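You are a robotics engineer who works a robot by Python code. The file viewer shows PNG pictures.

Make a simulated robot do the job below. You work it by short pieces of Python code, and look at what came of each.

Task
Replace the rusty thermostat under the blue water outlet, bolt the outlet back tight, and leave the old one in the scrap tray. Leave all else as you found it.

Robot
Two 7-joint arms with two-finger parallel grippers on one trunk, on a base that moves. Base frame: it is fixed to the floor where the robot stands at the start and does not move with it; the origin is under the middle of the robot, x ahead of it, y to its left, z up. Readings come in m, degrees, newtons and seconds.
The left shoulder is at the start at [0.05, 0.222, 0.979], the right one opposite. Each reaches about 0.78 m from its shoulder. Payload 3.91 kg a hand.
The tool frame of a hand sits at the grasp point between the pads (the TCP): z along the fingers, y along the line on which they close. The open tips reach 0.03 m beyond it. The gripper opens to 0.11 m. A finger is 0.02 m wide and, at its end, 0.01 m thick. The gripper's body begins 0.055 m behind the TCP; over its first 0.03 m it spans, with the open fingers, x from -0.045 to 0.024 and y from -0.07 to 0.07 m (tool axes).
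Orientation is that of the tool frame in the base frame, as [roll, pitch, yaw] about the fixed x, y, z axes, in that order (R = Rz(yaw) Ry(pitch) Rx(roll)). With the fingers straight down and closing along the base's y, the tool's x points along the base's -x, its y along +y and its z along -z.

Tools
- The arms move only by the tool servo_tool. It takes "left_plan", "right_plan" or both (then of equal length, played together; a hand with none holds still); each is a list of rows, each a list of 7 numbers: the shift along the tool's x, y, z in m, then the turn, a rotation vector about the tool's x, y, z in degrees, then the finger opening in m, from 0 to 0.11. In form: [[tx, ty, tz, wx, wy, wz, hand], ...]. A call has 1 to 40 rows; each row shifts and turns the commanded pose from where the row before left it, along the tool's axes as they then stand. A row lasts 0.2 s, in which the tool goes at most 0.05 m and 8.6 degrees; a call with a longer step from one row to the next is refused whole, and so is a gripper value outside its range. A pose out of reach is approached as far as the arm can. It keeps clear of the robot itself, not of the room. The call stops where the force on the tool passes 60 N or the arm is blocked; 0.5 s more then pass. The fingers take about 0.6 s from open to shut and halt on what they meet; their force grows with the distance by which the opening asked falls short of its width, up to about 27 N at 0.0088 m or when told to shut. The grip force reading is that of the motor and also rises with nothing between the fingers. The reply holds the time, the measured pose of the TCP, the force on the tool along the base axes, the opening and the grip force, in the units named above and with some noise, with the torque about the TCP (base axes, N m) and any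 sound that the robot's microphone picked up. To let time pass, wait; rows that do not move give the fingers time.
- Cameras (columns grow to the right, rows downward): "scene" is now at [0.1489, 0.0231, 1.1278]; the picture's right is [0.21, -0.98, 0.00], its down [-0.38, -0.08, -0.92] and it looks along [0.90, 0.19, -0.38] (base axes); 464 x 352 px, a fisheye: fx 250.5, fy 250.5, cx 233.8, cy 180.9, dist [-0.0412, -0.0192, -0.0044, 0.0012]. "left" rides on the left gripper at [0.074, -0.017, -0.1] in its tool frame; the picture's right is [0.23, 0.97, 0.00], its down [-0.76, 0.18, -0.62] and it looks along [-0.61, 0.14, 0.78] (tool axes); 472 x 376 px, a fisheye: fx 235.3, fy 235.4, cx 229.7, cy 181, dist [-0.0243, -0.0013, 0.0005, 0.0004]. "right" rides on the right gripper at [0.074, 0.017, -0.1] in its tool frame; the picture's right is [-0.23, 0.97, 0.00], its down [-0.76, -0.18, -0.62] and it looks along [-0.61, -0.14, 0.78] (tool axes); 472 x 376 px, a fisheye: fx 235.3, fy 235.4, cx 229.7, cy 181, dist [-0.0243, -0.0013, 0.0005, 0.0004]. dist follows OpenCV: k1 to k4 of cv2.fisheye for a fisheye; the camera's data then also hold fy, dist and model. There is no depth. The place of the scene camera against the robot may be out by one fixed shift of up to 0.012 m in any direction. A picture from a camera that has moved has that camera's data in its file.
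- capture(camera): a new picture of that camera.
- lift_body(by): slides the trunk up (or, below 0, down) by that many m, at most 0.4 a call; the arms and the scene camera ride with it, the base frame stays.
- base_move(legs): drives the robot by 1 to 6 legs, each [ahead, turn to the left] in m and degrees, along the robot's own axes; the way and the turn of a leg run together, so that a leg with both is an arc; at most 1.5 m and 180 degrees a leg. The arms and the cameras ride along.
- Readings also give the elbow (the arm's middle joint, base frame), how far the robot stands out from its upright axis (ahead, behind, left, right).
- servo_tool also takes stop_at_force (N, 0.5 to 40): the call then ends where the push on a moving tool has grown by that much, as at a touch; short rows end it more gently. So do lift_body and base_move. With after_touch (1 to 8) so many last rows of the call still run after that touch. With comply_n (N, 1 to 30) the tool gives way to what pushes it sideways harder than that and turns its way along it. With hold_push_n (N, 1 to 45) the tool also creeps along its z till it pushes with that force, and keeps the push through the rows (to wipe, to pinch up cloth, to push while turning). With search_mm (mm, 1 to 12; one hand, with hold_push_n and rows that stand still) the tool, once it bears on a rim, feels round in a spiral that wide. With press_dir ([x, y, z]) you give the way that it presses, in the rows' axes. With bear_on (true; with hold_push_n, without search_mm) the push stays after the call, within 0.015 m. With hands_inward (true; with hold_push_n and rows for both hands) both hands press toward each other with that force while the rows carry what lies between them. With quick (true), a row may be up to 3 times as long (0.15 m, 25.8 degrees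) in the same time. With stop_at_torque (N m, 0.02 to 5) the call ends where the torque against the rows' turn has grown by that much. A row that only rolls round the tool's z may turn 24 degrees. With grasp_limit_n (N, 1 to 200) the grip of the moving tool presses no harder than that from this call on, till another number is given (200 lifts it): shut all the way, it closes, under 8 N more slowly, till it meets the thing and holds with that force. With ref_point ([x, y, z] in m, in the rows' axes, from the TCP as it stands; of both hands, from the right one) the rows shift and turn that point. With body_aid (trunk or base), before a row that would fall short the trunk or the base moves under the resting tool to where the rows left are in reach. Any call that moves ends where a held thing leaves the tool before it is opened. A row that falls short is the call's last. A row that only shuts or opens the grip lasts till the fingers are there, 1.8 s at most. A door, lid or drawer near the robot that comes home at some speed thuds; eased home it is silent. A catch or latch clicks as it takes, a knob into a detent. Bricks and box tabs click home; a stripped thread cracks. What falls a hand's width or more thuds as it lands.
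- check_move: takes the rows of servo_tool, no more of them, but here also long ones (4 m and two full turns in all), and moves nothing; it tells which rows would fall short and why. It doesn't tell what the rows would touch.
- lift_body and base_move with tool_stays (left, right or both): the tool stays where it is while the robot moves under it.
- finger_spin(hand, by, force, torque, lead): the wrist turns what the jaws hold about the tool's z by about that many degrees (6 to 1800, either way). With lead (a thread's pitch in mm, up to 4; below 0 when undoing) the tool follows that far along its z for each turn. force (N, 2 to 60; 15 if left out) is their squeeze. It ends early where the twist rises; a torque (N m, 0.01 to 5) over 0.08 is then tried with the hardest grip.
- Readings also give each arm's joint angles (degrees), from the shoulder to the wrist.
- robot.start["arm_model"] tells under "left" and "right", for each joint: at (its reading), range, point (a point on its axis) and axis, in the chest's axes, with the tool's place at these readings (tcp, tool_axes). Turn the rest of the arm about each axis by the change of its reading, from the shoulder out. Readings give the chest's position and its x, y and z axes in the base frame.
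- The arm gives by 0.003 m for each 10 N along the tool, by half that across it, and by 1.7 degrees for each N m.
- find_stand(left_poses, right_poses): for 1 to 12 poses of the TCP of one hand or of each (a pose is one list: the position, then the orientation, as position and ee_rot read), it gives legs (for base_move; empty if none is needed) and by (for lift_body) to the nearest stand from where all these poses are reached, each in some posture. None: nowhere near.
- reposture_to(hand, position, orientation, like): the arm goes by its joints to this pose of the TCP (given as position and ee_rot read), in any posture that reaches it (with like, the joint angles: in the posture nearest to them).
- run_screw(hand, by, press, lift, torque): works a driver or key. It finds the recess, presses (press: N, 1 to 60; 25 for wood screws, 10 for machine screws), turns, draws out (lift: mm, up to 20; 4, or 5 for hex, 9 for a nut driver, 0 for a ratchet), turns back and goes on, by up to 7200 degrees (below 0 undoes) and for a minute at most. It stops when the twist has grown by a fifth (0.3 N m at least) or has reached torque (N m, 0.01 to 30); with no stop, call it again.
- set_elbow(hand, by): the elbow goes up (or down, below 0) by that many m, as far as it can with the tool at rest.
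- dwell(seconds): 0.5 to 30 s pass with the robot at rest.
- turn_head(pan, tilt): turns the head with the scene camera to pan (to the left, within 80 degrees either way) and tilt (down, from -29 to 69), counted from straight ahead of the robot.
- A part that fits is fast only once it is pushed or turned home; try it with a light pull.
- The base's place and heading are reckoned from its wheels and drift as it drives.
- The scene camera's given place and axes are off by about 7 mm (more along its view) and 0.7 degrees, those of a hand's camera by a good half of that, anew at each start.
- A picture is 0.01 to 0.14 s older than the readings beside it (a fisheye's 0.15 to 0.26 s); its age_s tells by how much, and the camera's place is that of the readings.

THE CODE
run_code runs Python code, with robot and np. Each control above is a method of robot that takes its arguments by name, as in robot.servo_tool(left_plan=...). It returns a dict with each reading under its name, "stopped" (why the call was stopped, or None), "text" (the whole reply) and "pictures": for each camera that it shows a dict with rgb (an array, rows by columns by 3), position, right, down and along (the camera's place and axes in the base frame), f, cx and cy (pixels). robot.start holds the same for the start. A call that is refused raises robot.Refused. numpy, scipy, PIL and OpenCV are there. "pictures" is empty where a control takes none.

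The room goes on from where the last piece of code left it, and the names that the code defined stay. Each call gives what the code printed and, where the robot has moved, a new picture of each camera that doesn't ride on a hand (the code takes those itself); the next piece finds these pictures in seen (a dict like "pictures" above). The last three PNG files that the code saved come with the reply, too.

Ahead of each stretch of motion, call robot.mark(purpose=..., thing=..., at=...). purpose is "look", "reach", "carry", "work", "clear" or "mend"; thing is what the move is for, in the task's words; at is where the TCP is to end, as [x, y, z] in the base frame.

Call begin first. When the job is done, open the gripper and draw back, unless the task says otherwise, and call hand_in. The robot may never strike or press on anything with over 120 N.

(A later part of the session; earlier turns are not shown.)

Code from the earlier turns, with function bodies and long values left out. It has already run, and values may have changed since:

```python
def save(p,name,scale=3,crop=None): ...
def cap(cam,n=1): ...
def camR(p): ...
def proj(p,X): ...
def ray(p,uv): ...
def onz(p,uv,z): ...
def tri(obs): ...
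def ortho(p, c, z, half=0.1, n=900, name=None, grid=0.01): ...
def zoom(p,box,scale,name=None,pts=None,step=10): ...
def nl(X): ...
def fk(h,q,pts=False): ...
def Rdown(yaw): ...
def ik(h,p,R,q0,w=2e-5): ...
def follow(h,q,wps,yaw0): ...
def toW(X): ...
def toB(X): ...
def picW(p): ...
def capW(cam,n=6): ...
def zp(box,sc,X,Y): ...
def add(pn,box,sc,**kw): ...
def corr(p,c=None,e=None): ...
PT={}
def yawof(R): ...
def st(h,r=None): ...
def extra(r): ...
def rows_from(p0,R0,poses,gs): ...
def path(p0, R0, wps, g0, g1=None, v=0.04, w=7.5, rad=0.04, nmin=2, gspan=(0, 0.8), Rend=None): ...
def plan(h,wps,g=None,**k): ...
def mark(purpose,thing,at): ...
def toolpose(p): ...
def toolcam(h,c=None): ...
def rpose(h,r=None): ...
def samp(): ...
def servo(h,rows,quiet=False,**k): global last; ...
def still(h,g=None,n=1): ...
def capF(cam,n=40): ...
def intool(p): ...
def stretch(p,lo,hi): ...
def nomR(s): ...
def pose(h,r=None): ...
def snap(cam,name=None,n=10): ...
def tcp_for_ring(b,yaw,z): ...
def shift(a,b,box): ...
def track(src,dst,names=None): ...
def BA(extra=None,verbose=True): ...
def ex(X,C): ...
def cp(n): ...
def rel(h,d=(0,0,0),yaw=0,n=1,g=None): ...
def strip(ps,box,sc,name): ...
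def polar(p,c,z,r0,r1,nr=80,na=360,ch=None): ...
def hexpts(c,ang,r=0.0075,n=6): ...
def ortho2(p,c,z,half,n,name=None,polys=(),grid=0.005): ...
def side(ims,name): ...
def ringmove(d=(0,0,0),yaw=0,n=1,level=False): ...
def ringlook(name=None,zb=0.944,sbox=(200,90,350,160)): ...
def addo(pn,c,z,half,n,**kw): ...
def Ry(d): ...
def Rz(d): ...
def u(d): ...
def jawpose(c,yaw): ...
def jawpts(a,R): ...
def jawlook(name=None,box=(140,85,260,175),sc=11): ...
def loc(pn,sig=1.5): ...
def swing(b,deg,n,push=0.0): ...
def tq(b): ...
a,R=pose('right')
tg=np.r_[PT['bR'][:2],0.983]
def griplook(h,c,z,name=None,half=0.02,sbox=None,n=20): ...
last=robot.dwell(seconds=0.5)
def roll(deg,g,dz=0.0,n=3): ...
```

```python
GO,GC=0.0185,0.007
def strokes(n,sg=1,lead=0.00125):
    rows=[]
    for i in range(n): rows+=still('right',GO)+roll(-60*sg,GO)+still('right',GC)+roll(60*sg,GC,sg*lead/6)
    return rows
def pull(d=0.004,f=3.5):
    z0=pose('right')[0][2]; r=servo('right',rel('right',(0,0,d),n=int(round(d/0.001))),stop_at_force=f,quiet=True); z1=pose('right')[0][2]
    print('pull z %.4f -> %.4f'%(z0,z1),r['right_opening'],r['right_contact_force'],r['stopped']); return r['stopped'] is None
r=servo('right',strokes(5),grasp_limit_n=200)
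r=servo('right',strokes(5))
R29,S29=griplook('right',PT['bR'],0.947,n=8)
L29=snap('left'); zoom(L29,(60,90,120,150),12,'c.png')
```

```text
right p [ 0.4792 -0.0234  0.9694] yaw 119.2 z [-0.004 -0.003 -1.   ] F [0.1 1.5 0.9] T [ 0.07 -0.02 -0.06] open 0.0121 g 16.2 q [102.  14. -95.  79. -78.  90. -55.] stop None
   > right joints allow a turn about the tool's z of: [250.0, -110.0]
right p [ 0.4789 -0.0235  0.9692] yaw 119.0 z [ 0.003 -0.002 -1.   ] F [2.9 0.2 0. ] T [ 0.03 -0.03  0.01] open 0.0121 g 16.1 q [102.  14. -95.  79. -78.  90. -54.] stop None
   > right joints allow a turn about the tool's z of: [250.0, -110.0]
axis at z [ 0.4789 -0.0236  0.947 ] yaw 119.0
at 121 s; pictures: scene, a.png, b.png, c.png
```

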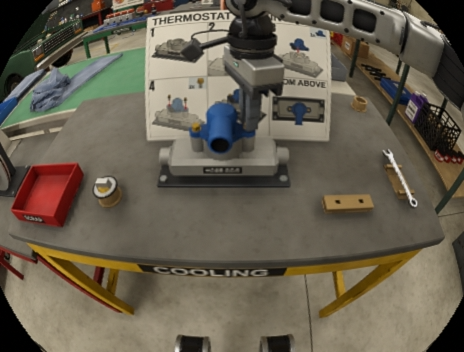

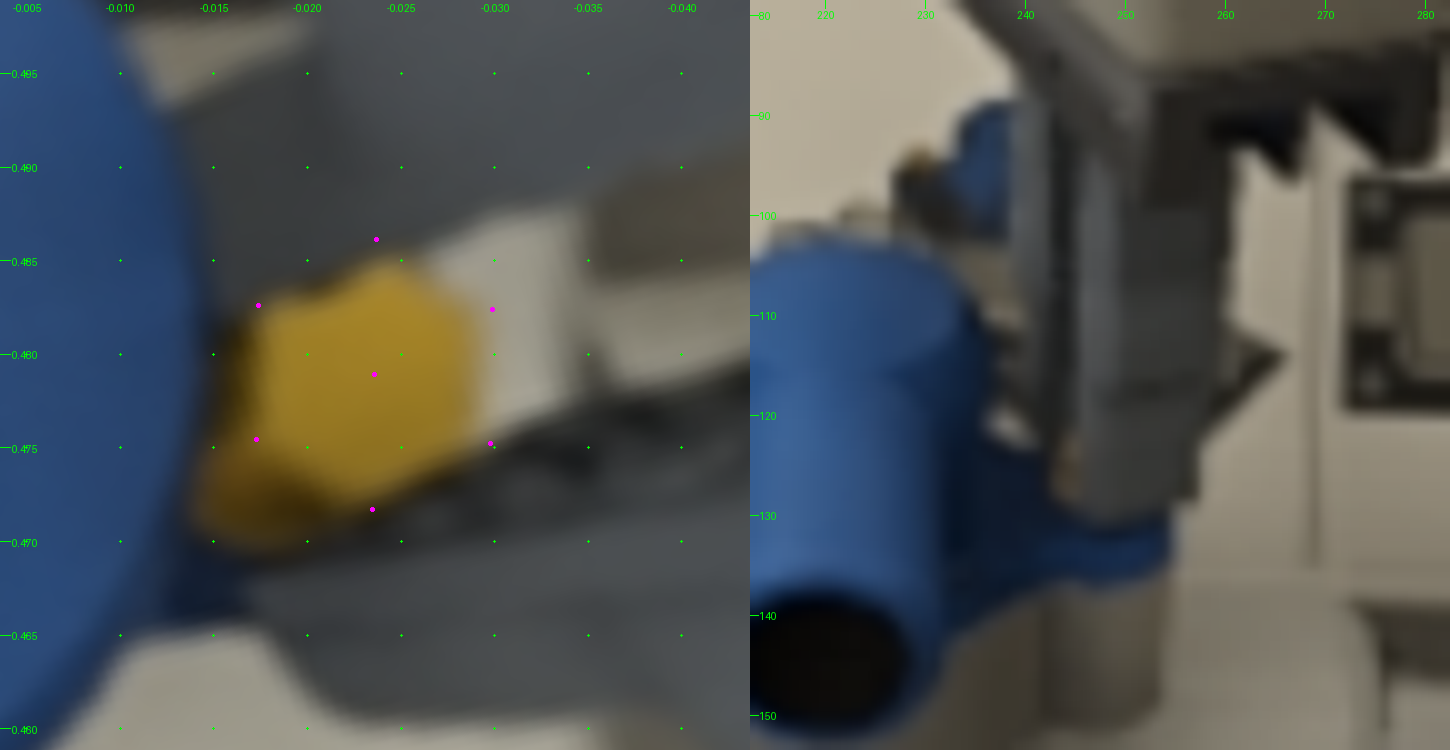

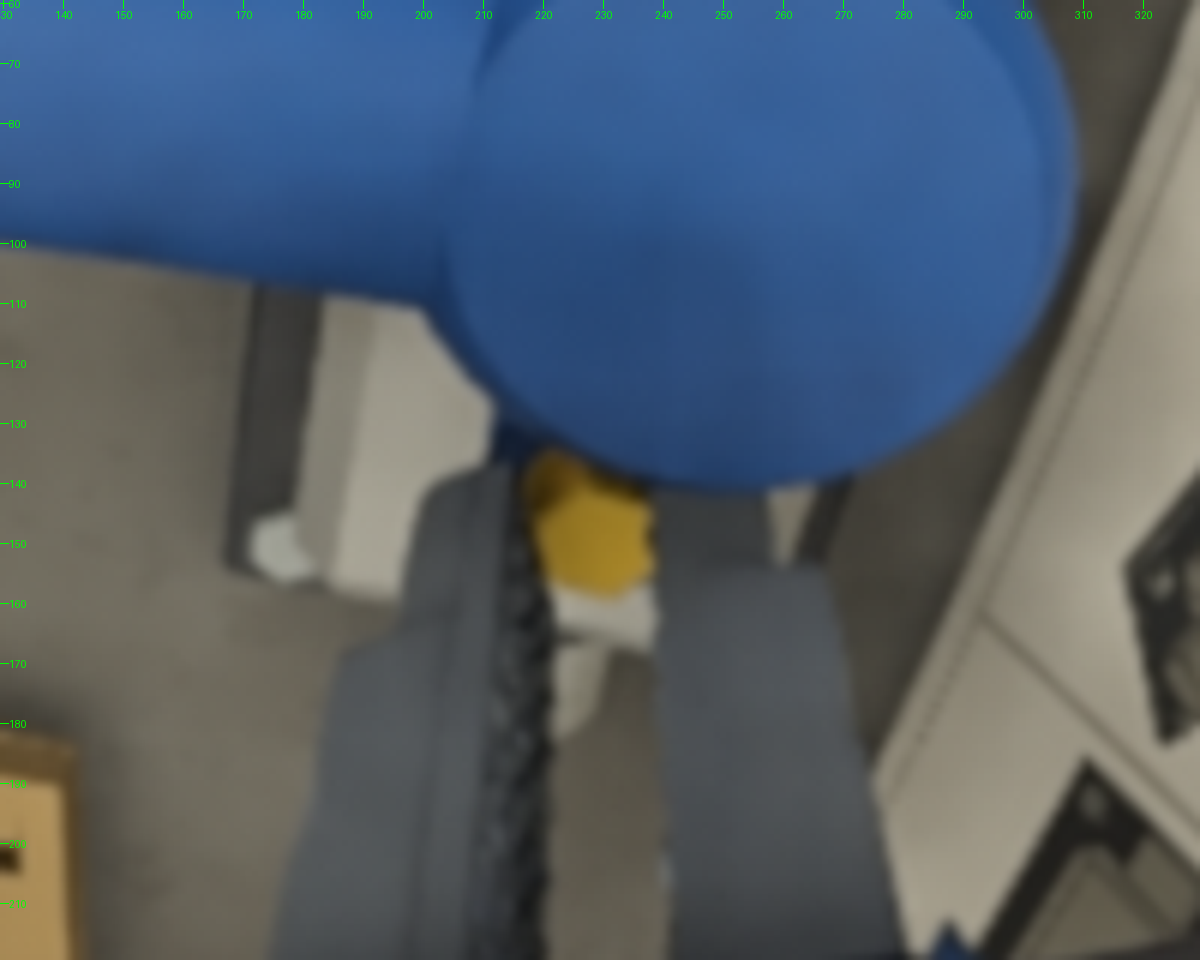

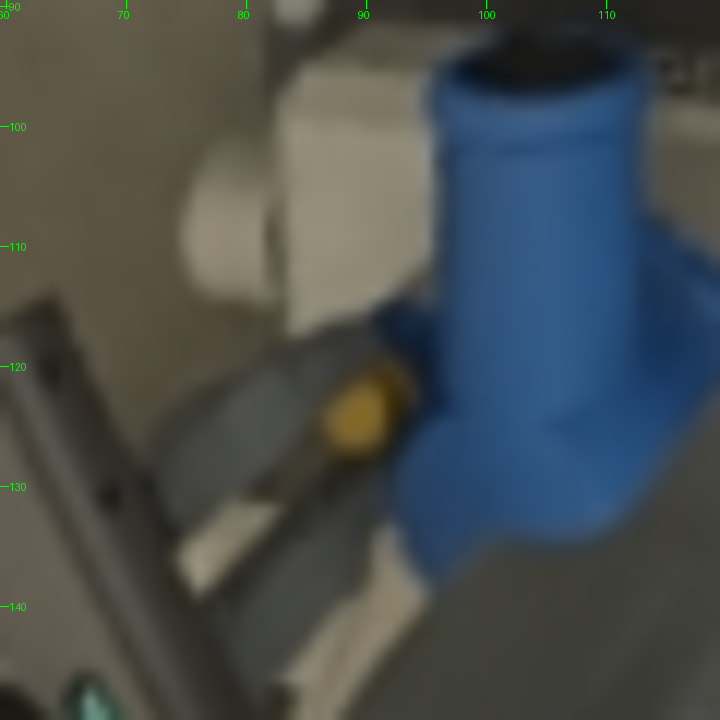

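```python
NS={'R':11}
free=pull()
print(toW(last['chest position']),last['robot x, y, heading'])
R29,S29=griplook('right',PT['bR'],0.947,n=8)
```

```text
pull z 0.9692 -> 0.9692 0.0121 [0.9, -0.1, -0.1] stopped in row 4 (right hand): the force on the tool changed by as much as was asked; the commanded pose now lies on the row's line, as far along as the tool got
[-0.0007 -0.0001  1.1009] [0.3005, -0.0584, 20.6]
axis at z [ 0.4789 -0.0235  0.947 ] yaw 119.1
at 123 s; pictures: scene, a.png, b.png
```

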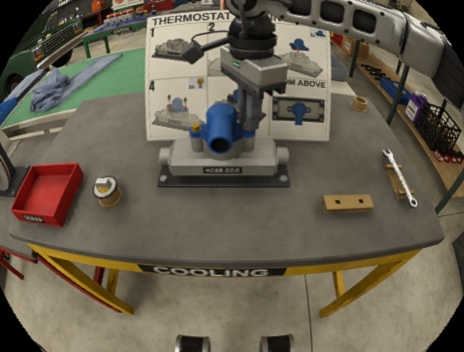

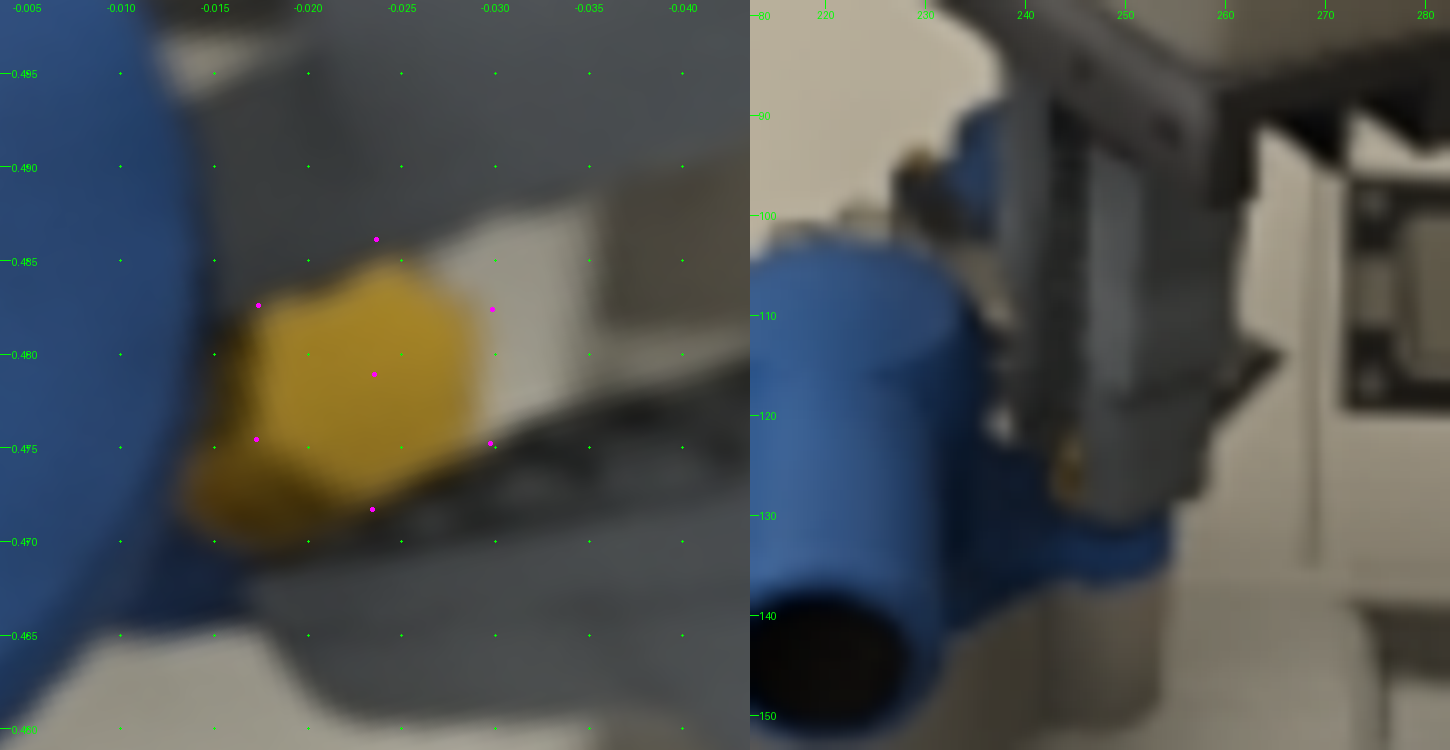

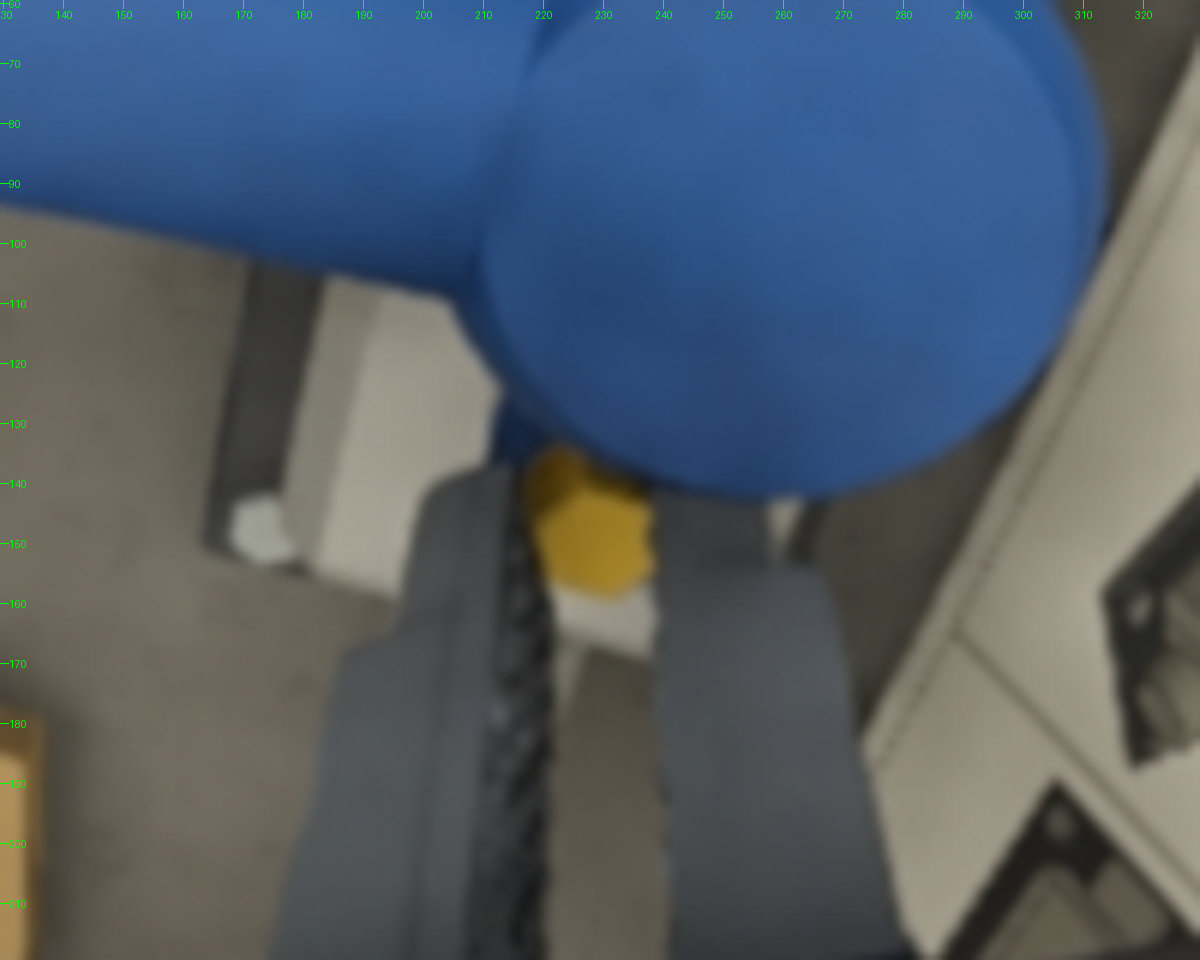

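```python
def headrow():
    p=capW('right',3); im=p['rgb'][125:185,222:236].astype(float); g=((im[...,0]-im[...,2])>55).mean(1)>0.4
    return 125+np.nonzero(g)[0].max() if g.any() else None
print(headrow())
for i in range(2):
    r=servo('right',strokes(5)); NS['R']+=5; hr=headrow(); print(NS,hr)
    if r['stopped'] or abs(r['right_opening']-0.0121)>0.0008 or hr is None or hr<155: break
    free=pull()
    if free: break
R30,S30=griplook('right',PT['bR'],0.949,n=8)
```

```text
158
right p [ 0.4787 -0.023   0.972 ] yaw 118.8 z [ 0.002 -0.003 -1.   ] F [ 0.3  1.  -0.4] T [-0.03 -0.04  0.02] open 0.0121 g 16.3 q [102.  14. -95.  79. -78.  90. -54.] stop None
   > right joints allow a turn about the tool's z of: [230.0, -110.0]
{'R': 16} 157
pull z 0.9720 -> 0.9720 0.0121 [0.8, 1.1, 0.6] stopped in row 3 (right hand): the force on the tool changed by as much as was asked; the commanded pose now lies on the row's line, as far along as the tool got
right p [ 0.4791 -0.0227  0.9731] yaw 119.0 z [ 0.002 -0.004 -1.   ] F [-0.2 -0.2  0. ] T [ 0.01  0.02 -0.01] open 0.0121 g 15.9 q [101.  14. -94.  79. -79.  91. -54.] stop None
   > right joints allow a turn about the tool's z of: [230.0, -110.0]
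{'R': 21} 158
pull z 0.9731 -> 0.9730 0.0121 [0.0, -1.0, 0.8] stopped in row 4 (right hand): the force on the tool changed by as much as was asked; the commanded pose now lies on the row's line, as far along as the tool got
axis at z [ 0.4793 -0.0227  0.949 ] yaw 118.7
at 149 s; pictures: scene, a.png, b.png
```

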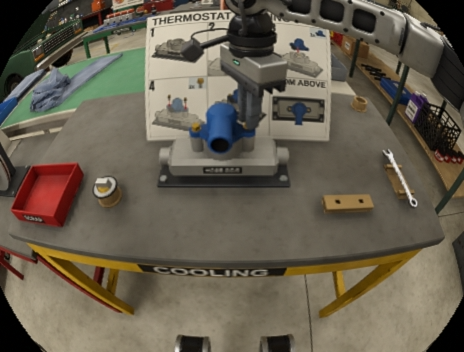

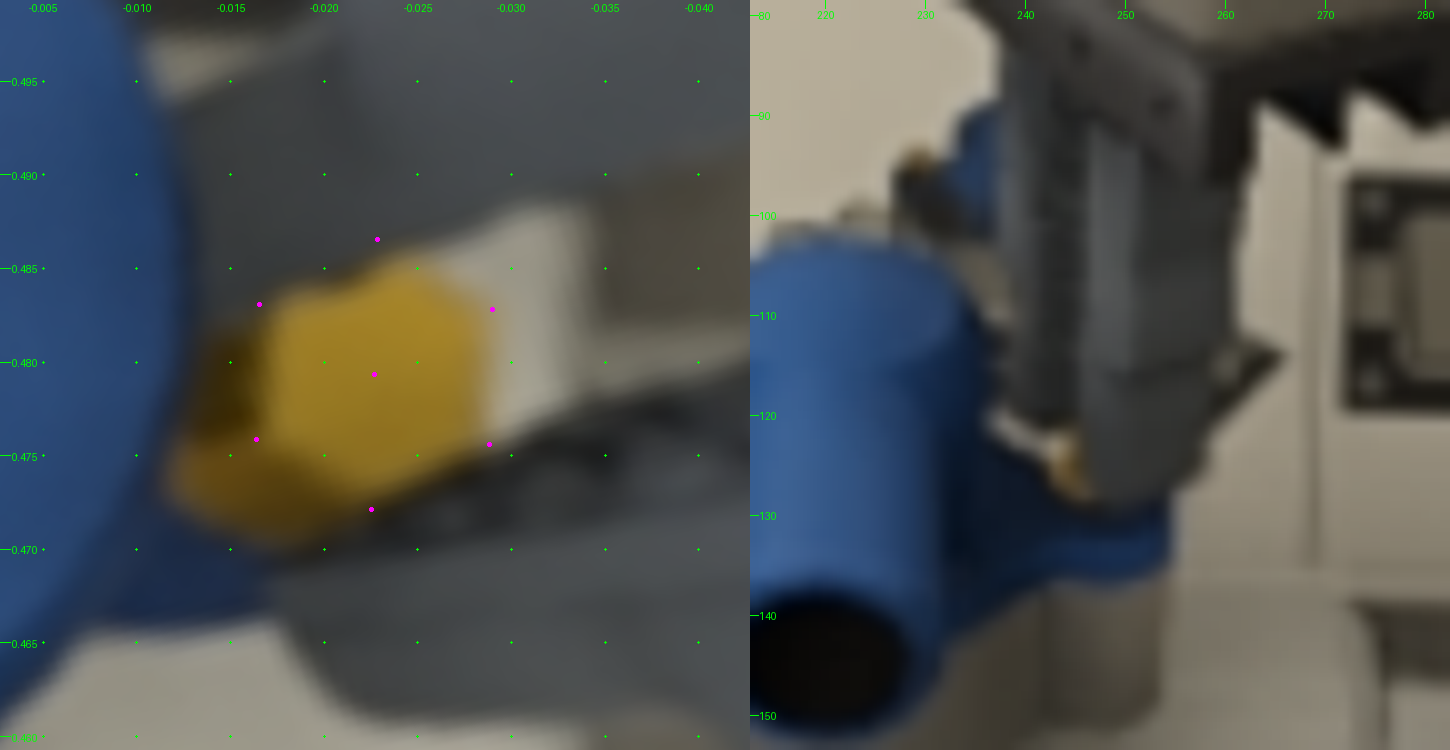

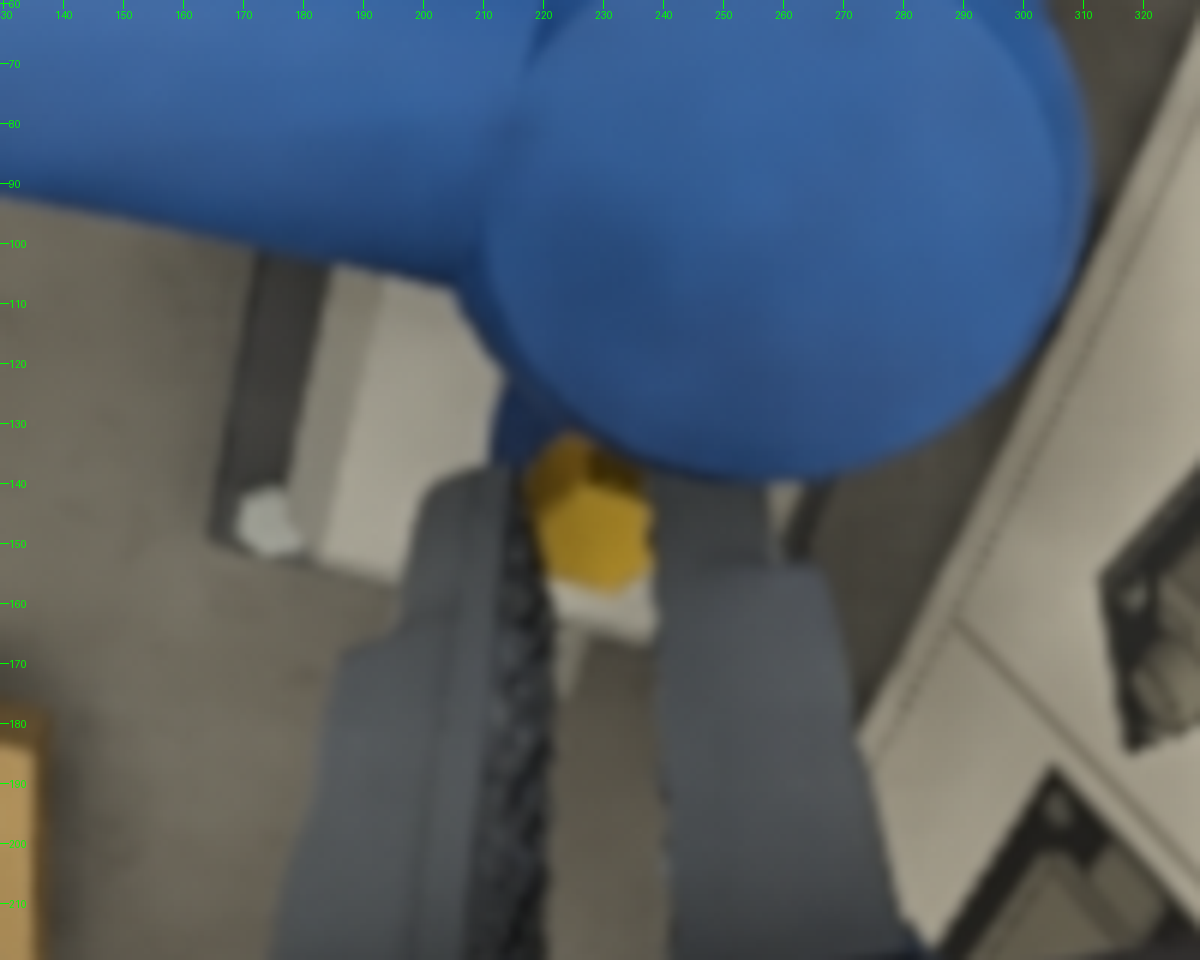

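```python
def strokes(n,sg=1,lead=0.00125,dz=0.0):
    rows=[]
    for i in range(n): rows+=still('right',GO)+roll(-60*sg,GO,dz if i==0 else 0)+still('right',GC)+roll(60*sg,GC,sg*lead/6)
    return rows
for i in range(2):
    r=servo('right',strokes(5,dz=-0.0015 if i==0 else -0.0005)); NS['R']+=5; hr=headrow(); print(NS,hr)
    if r['stopped'] or abs(r['right_opening']-0.0121)>0.0008 or hr is None or hr<155: break
    free=pull()
    if free: break
R31,S31=griplook('right',PT['bR'],0.951,n=8)
```

```text
right p [ 0.4779 -0.0225  0.9738] yaw 119.1 z [ 0.001 -0.001 -1.   ] F [0.5 0.6 0.4] T [ 0.01 -0.05  0.  ] open 0.0121 g 15.9 q [101.  14. -93.  79. -80.  92. -54.] stop None
   > right joints allow a turn about the tool's z of: [230.0, -110.0]
{'R': 26} 159
pull z 0.9738 -> 0.9785 0.0121 [-0.1, -0.2, 0.2] None
axis at z [ 0.4777 -0.0231  0.951 ] yaw 118.9
at 163 s; pictures: scene, a.png, b.png
```

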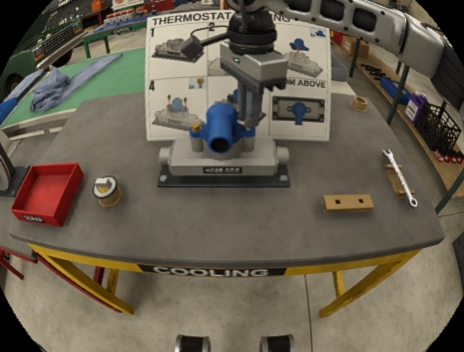

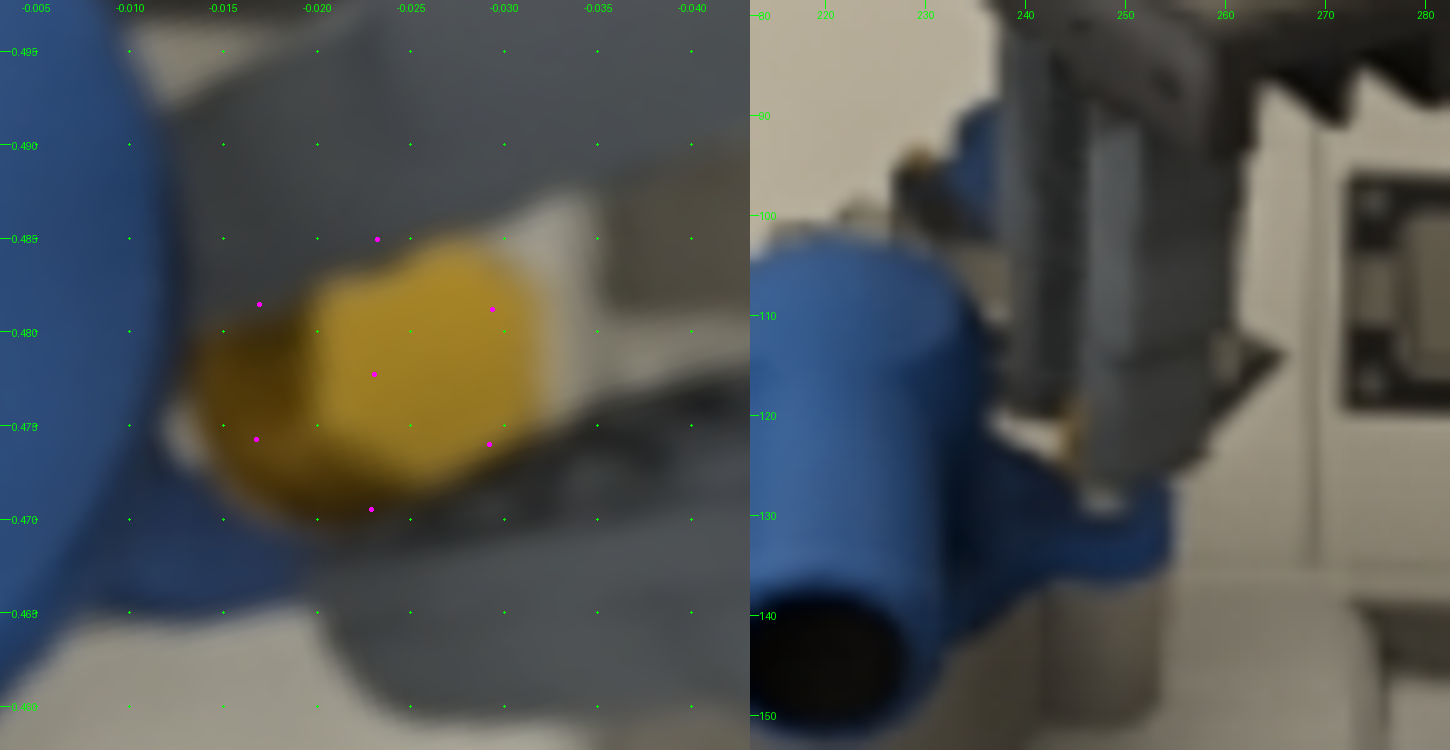

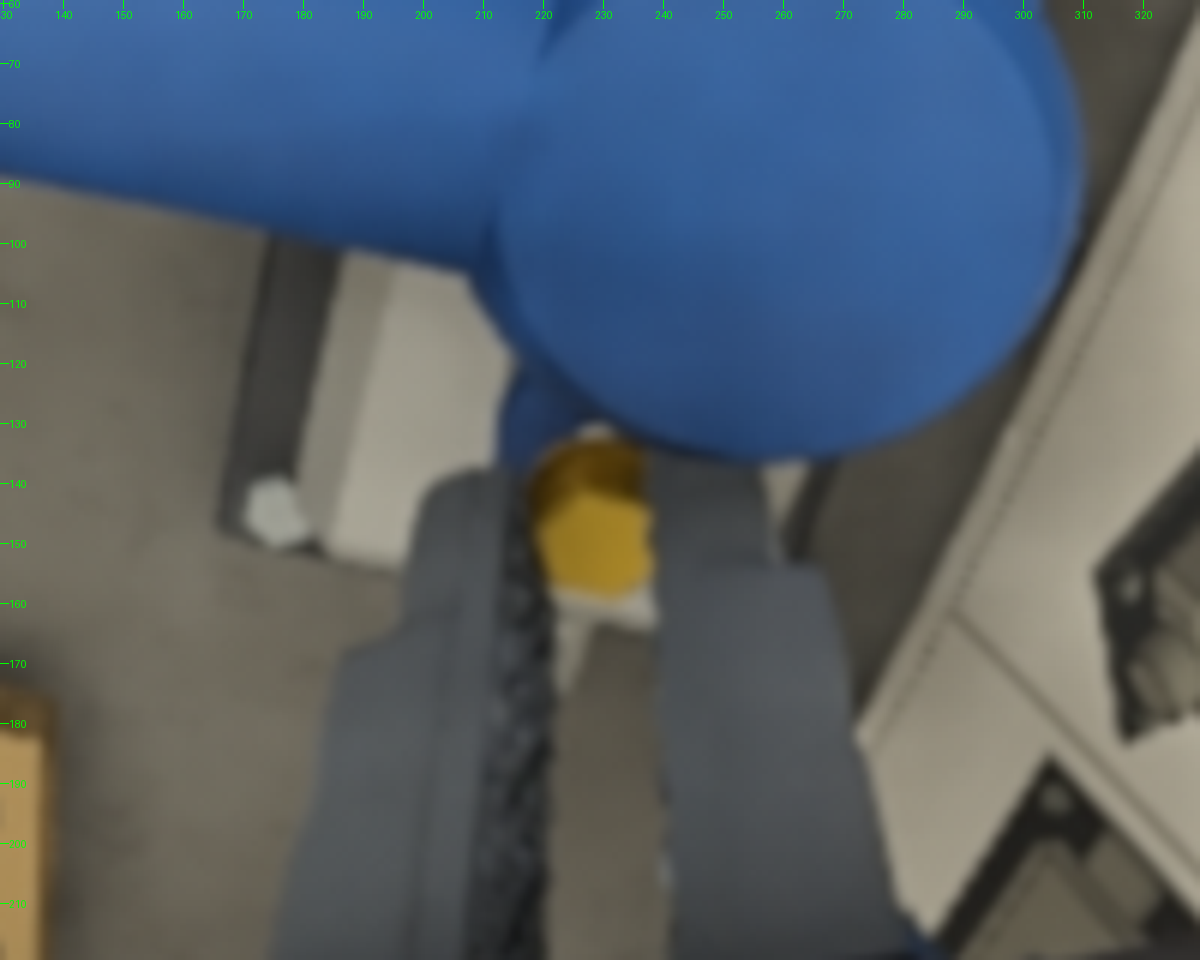

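```python
a,R=pose('right'); tg=np.r_[PT['h2'][:2],0.914]
mark('carry','right bolt of the outlet',np.r_[PT['h2'][:2],0.89])
r=servo('right',plan('right',[(a+[0,0,0.026],None),(a+[-0.03,-0.06,0.022],None),(tg+[0,0,0.035],None),(tg,None)],v=0.024,rad=0.014)+still('right',None,2))
R32,S32=griplook('right',PT['h2'],PT['h2'][2],'R32')
L32=snap('left'); zoom(L32,(10,40,80,100),12,'c.png')
```

```text
right p [ 0.3802 -0.2315  0.9142] yaw 118.9 z [-0.    -0.002 -1.   ] F [ 0.9 -0.5  0.3] T [-0.02  0.01  0.01] open 0.0121 g 16.1 q [ 98.  60. -98. 119. -88.  87. -60.] stop None
   > left_mean force: [0.45, 0.29, -0.03]
   > right_mean force: [-0.1, 0.21, -0.38]
   > right joints allow a turn about the tool's z of: [230.0, -110.0]
axis at z [ 0.3802 -0.2316  0.8576] yaw 118.9
at 166 s; pictures: scene, a.png, b.png, c.png
```

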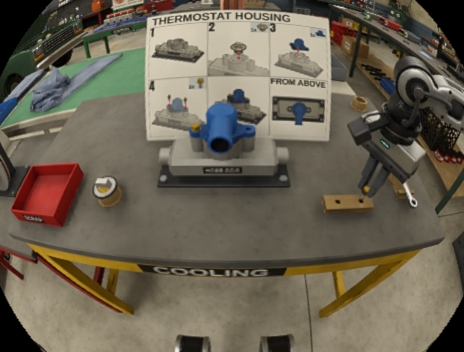

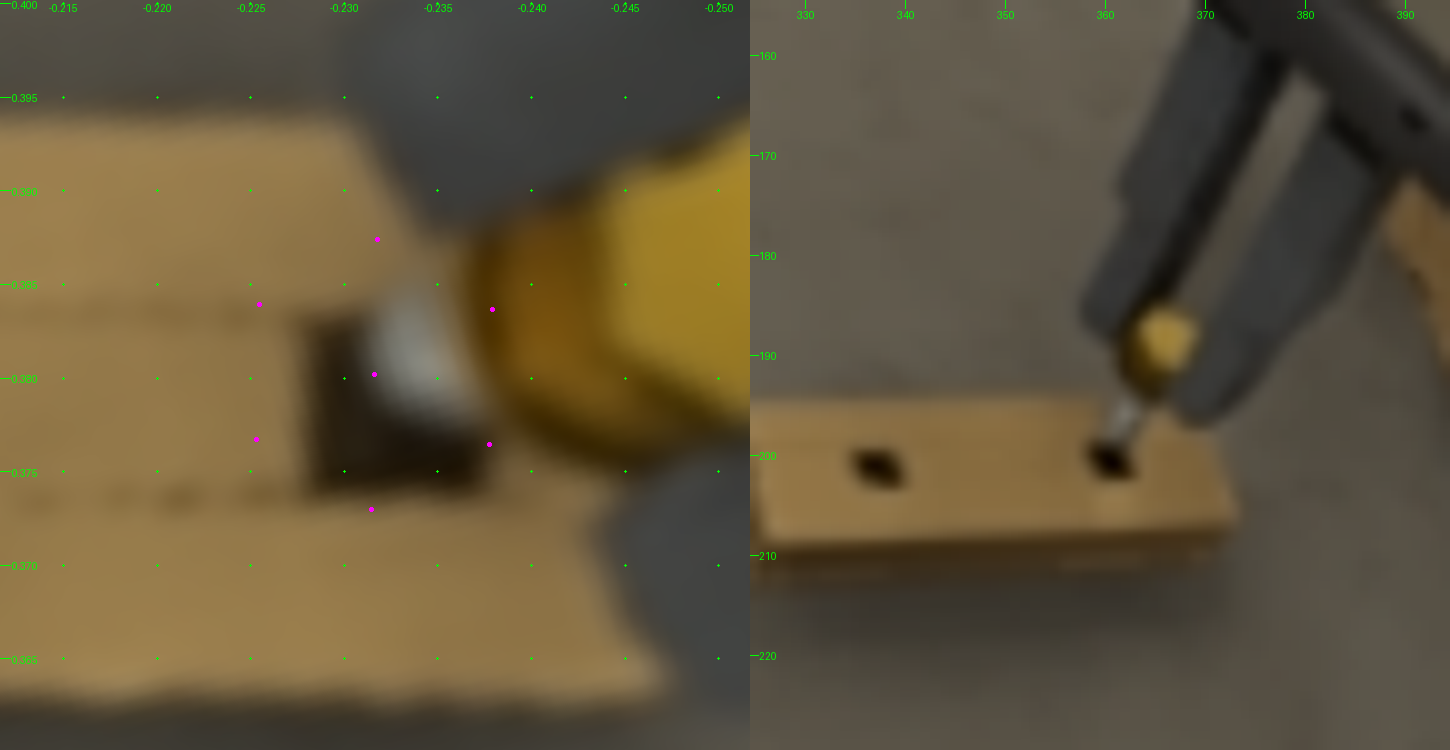

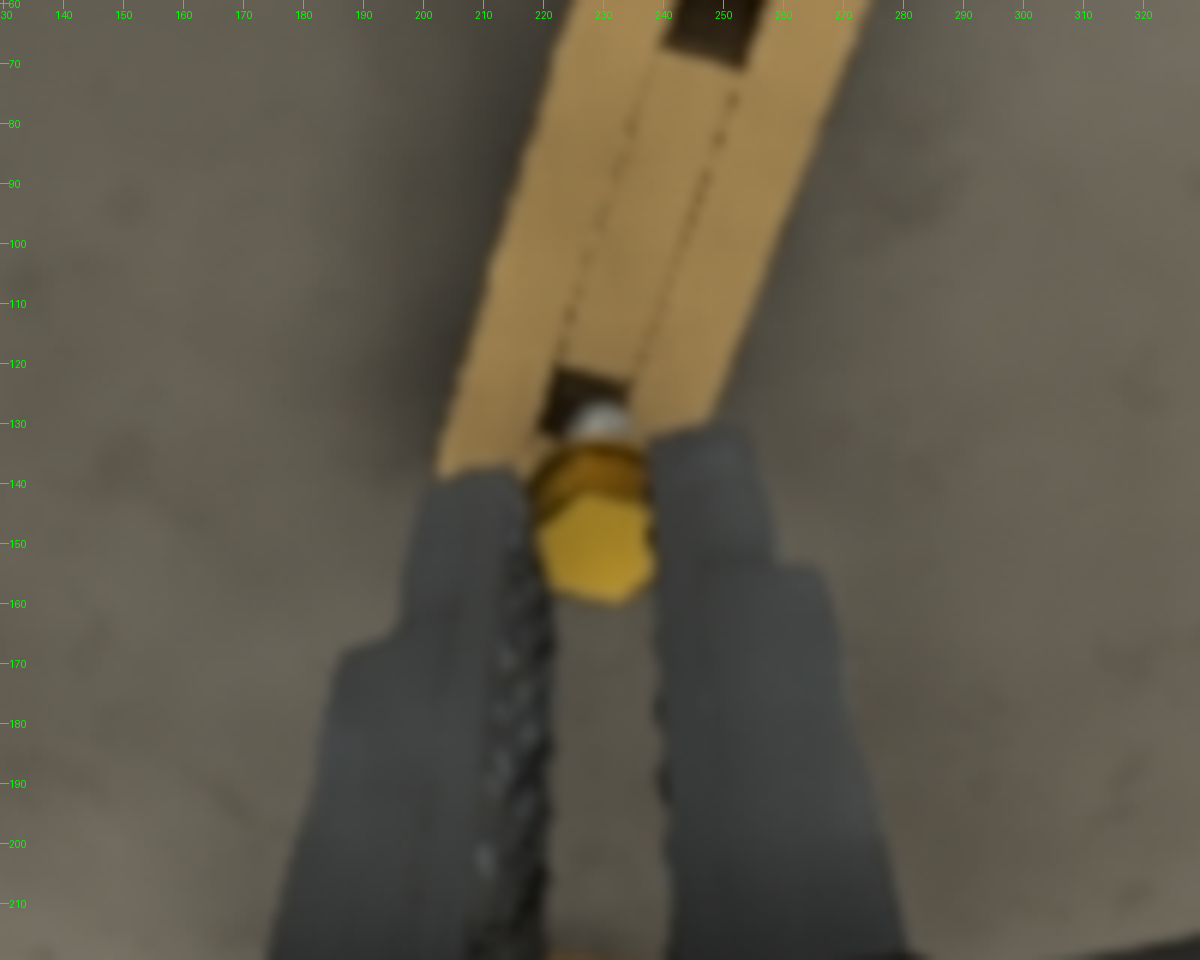

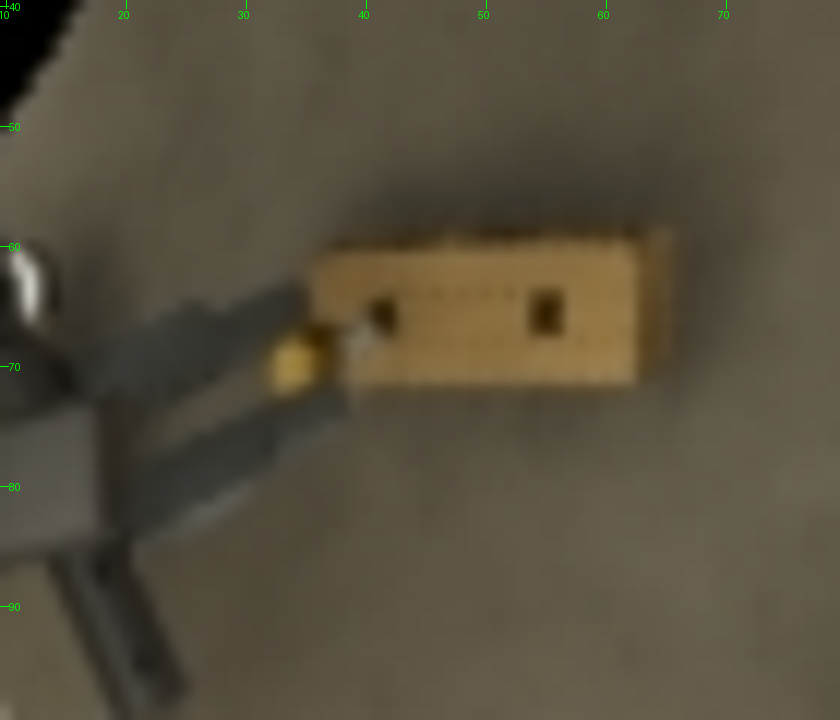

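```python
r=servo('right',rel('right',(-0.0016,-0.0012,-0.004),n=2)+rel('right',(0,0,-0.026),n=13),stop_at_force=3)
R33,S33=griplook('right',PT['h2'],PT['h2'][2],n=6)
```

```text
right p [ 0.3766 -0.233   0.8961] yaw 118.9 z [-0.    -0.002 -1.   ] F [-0.1 -0.2  0.4] T [0.04 0.01 0.01] open 0.0121 g 15.8 q [ 95.  60. -99. 120. -90.  85. -59.] stop stopped in row 11 (right hand): the force on the tool changed by as much as was asked; the commanded pose now lies on the row's line, as far along as the tool got
   > right joints allow a turn about the tool's z of: [230.0, -110.0]
   > stopped in row 11 (right hand): the force on the tool changed by as much as was asked; the commanded pose now lies on the row's line, as far along as the tool got
axis at z [ 0.3766 -0.233   0.8576] yaw 118.9
at 169 s; pictures: scene, a.png, b.png
```

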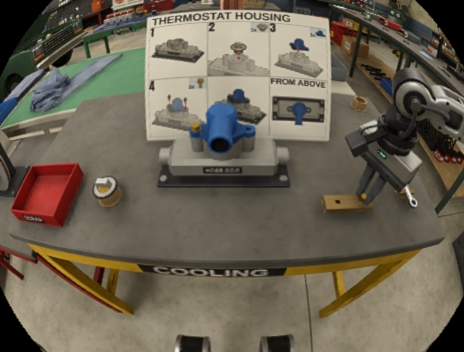

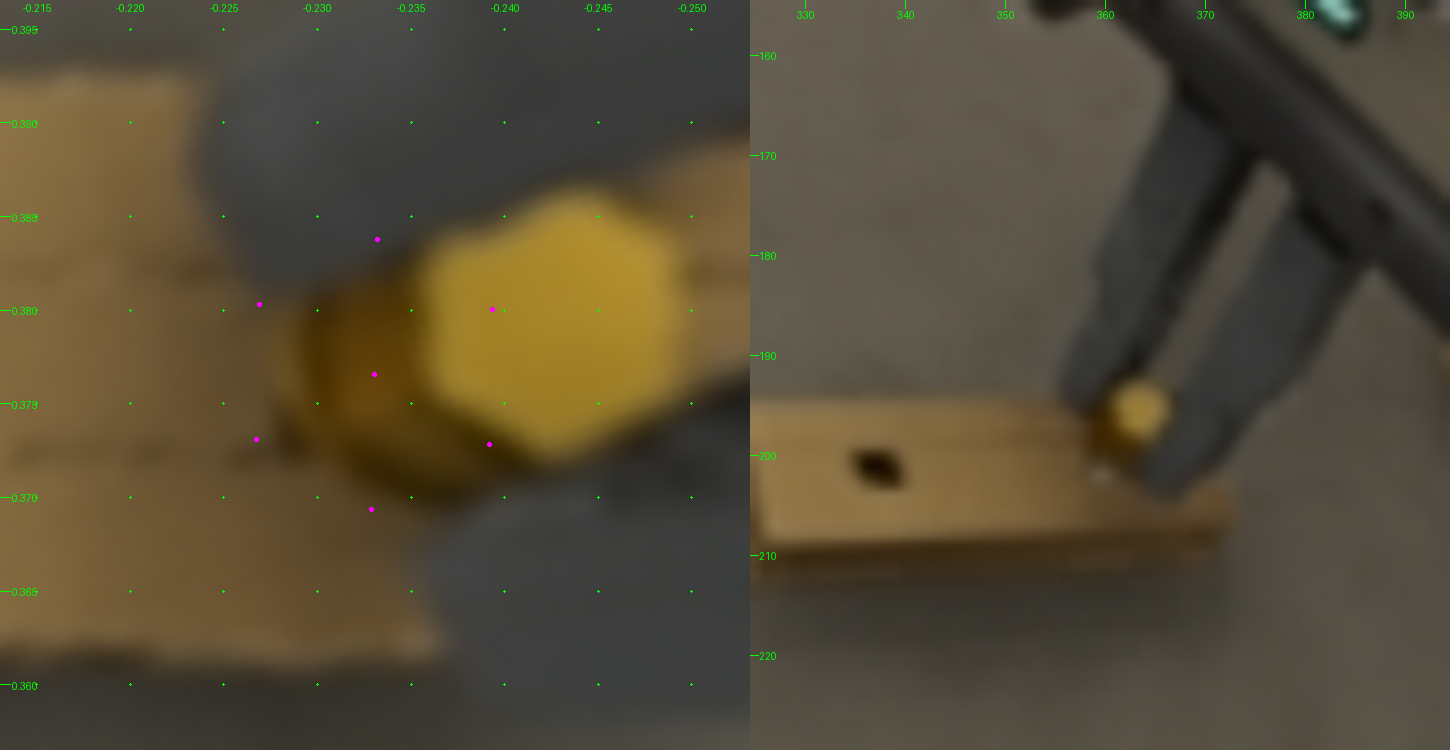

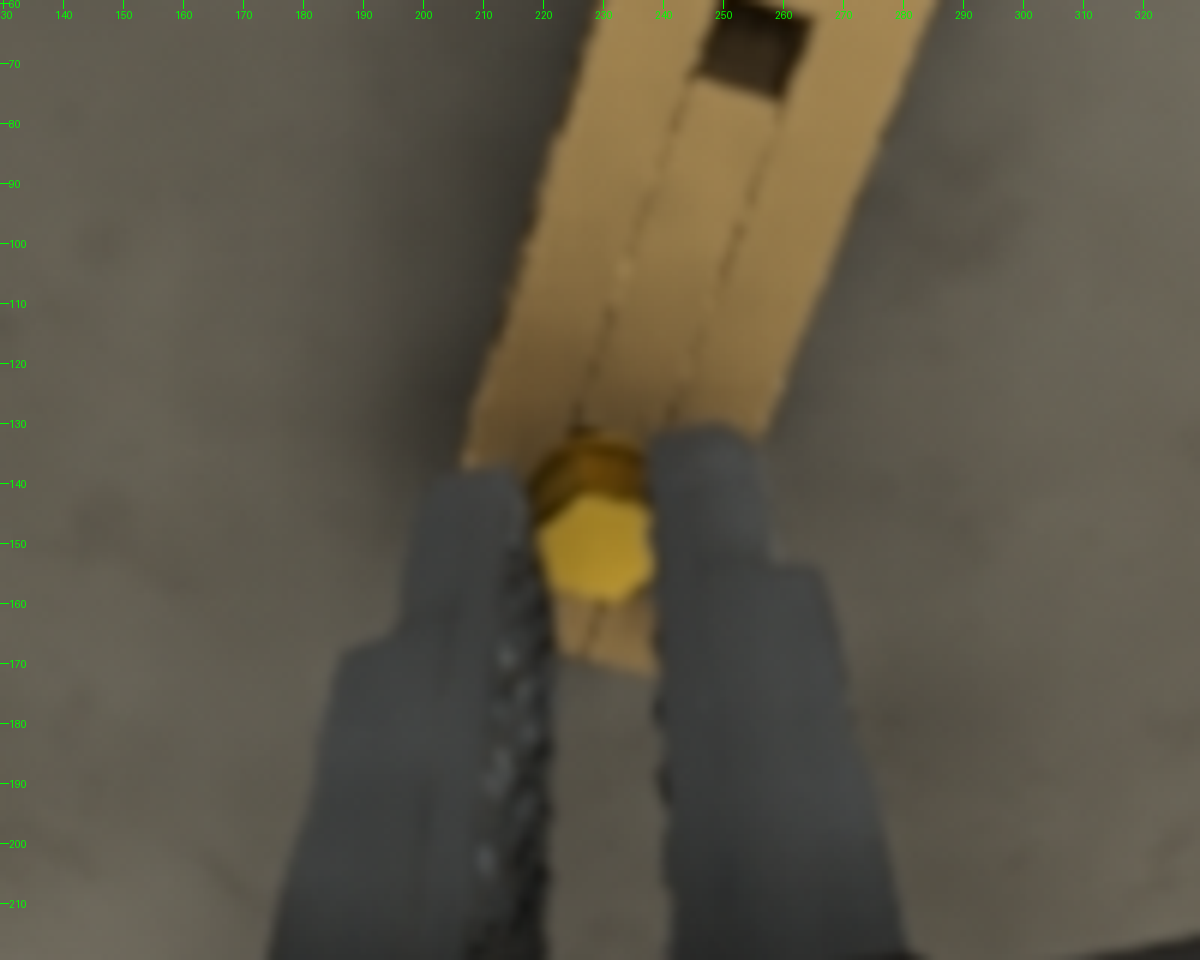

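```python
PARK={'R':pose('right')}
mark('clear','right bolt of the outlet',PARK['R'][0]+[0,0,0.04])
r=servo('right',still('right',0.021),quiet=True)
a,R=pose('right'); tg=np.r_[PT['bL'][:2],0.981]
mark('reach','left bolt of the outlet',np.r_[PT['bL'][:2],0.967])
r=servo('right',plan('right',[(a+[0,0,0.05],None),((0.44,-0.06,1.028),80),(tg+[0,0,0.047],60),(tg,60)],v=0.035,rad=0.025)+still('right',None,2))
R34,S34=griplook('right',PT['bL'],0.945,'R34')
zoom(S34,(315,175,385,220),12,'c.png')
```

```text
right p [0.4795 0.0665 0.9802] yaw 59.8 z [-0.004  0.006 -1.   ] F [-0.3  0.5 -0.8] T [0.03 0.01 0.01] open 0.021 g 0.1 q [102.  -3. -95.  62. -76.  90.   4.] stop None
   > left_mean force: [0.09, -0.18, -0.06]
   > right_mean force: [0.11, 0.18, -0.36]
   > right joints allow a turn about the tool's z of: [170.0, -170.0]
axis at z [0.4794 0.0668 0.945 ] yaw 59.8
at 173 s; pictures: scene, a.png, b.png, c.png
```

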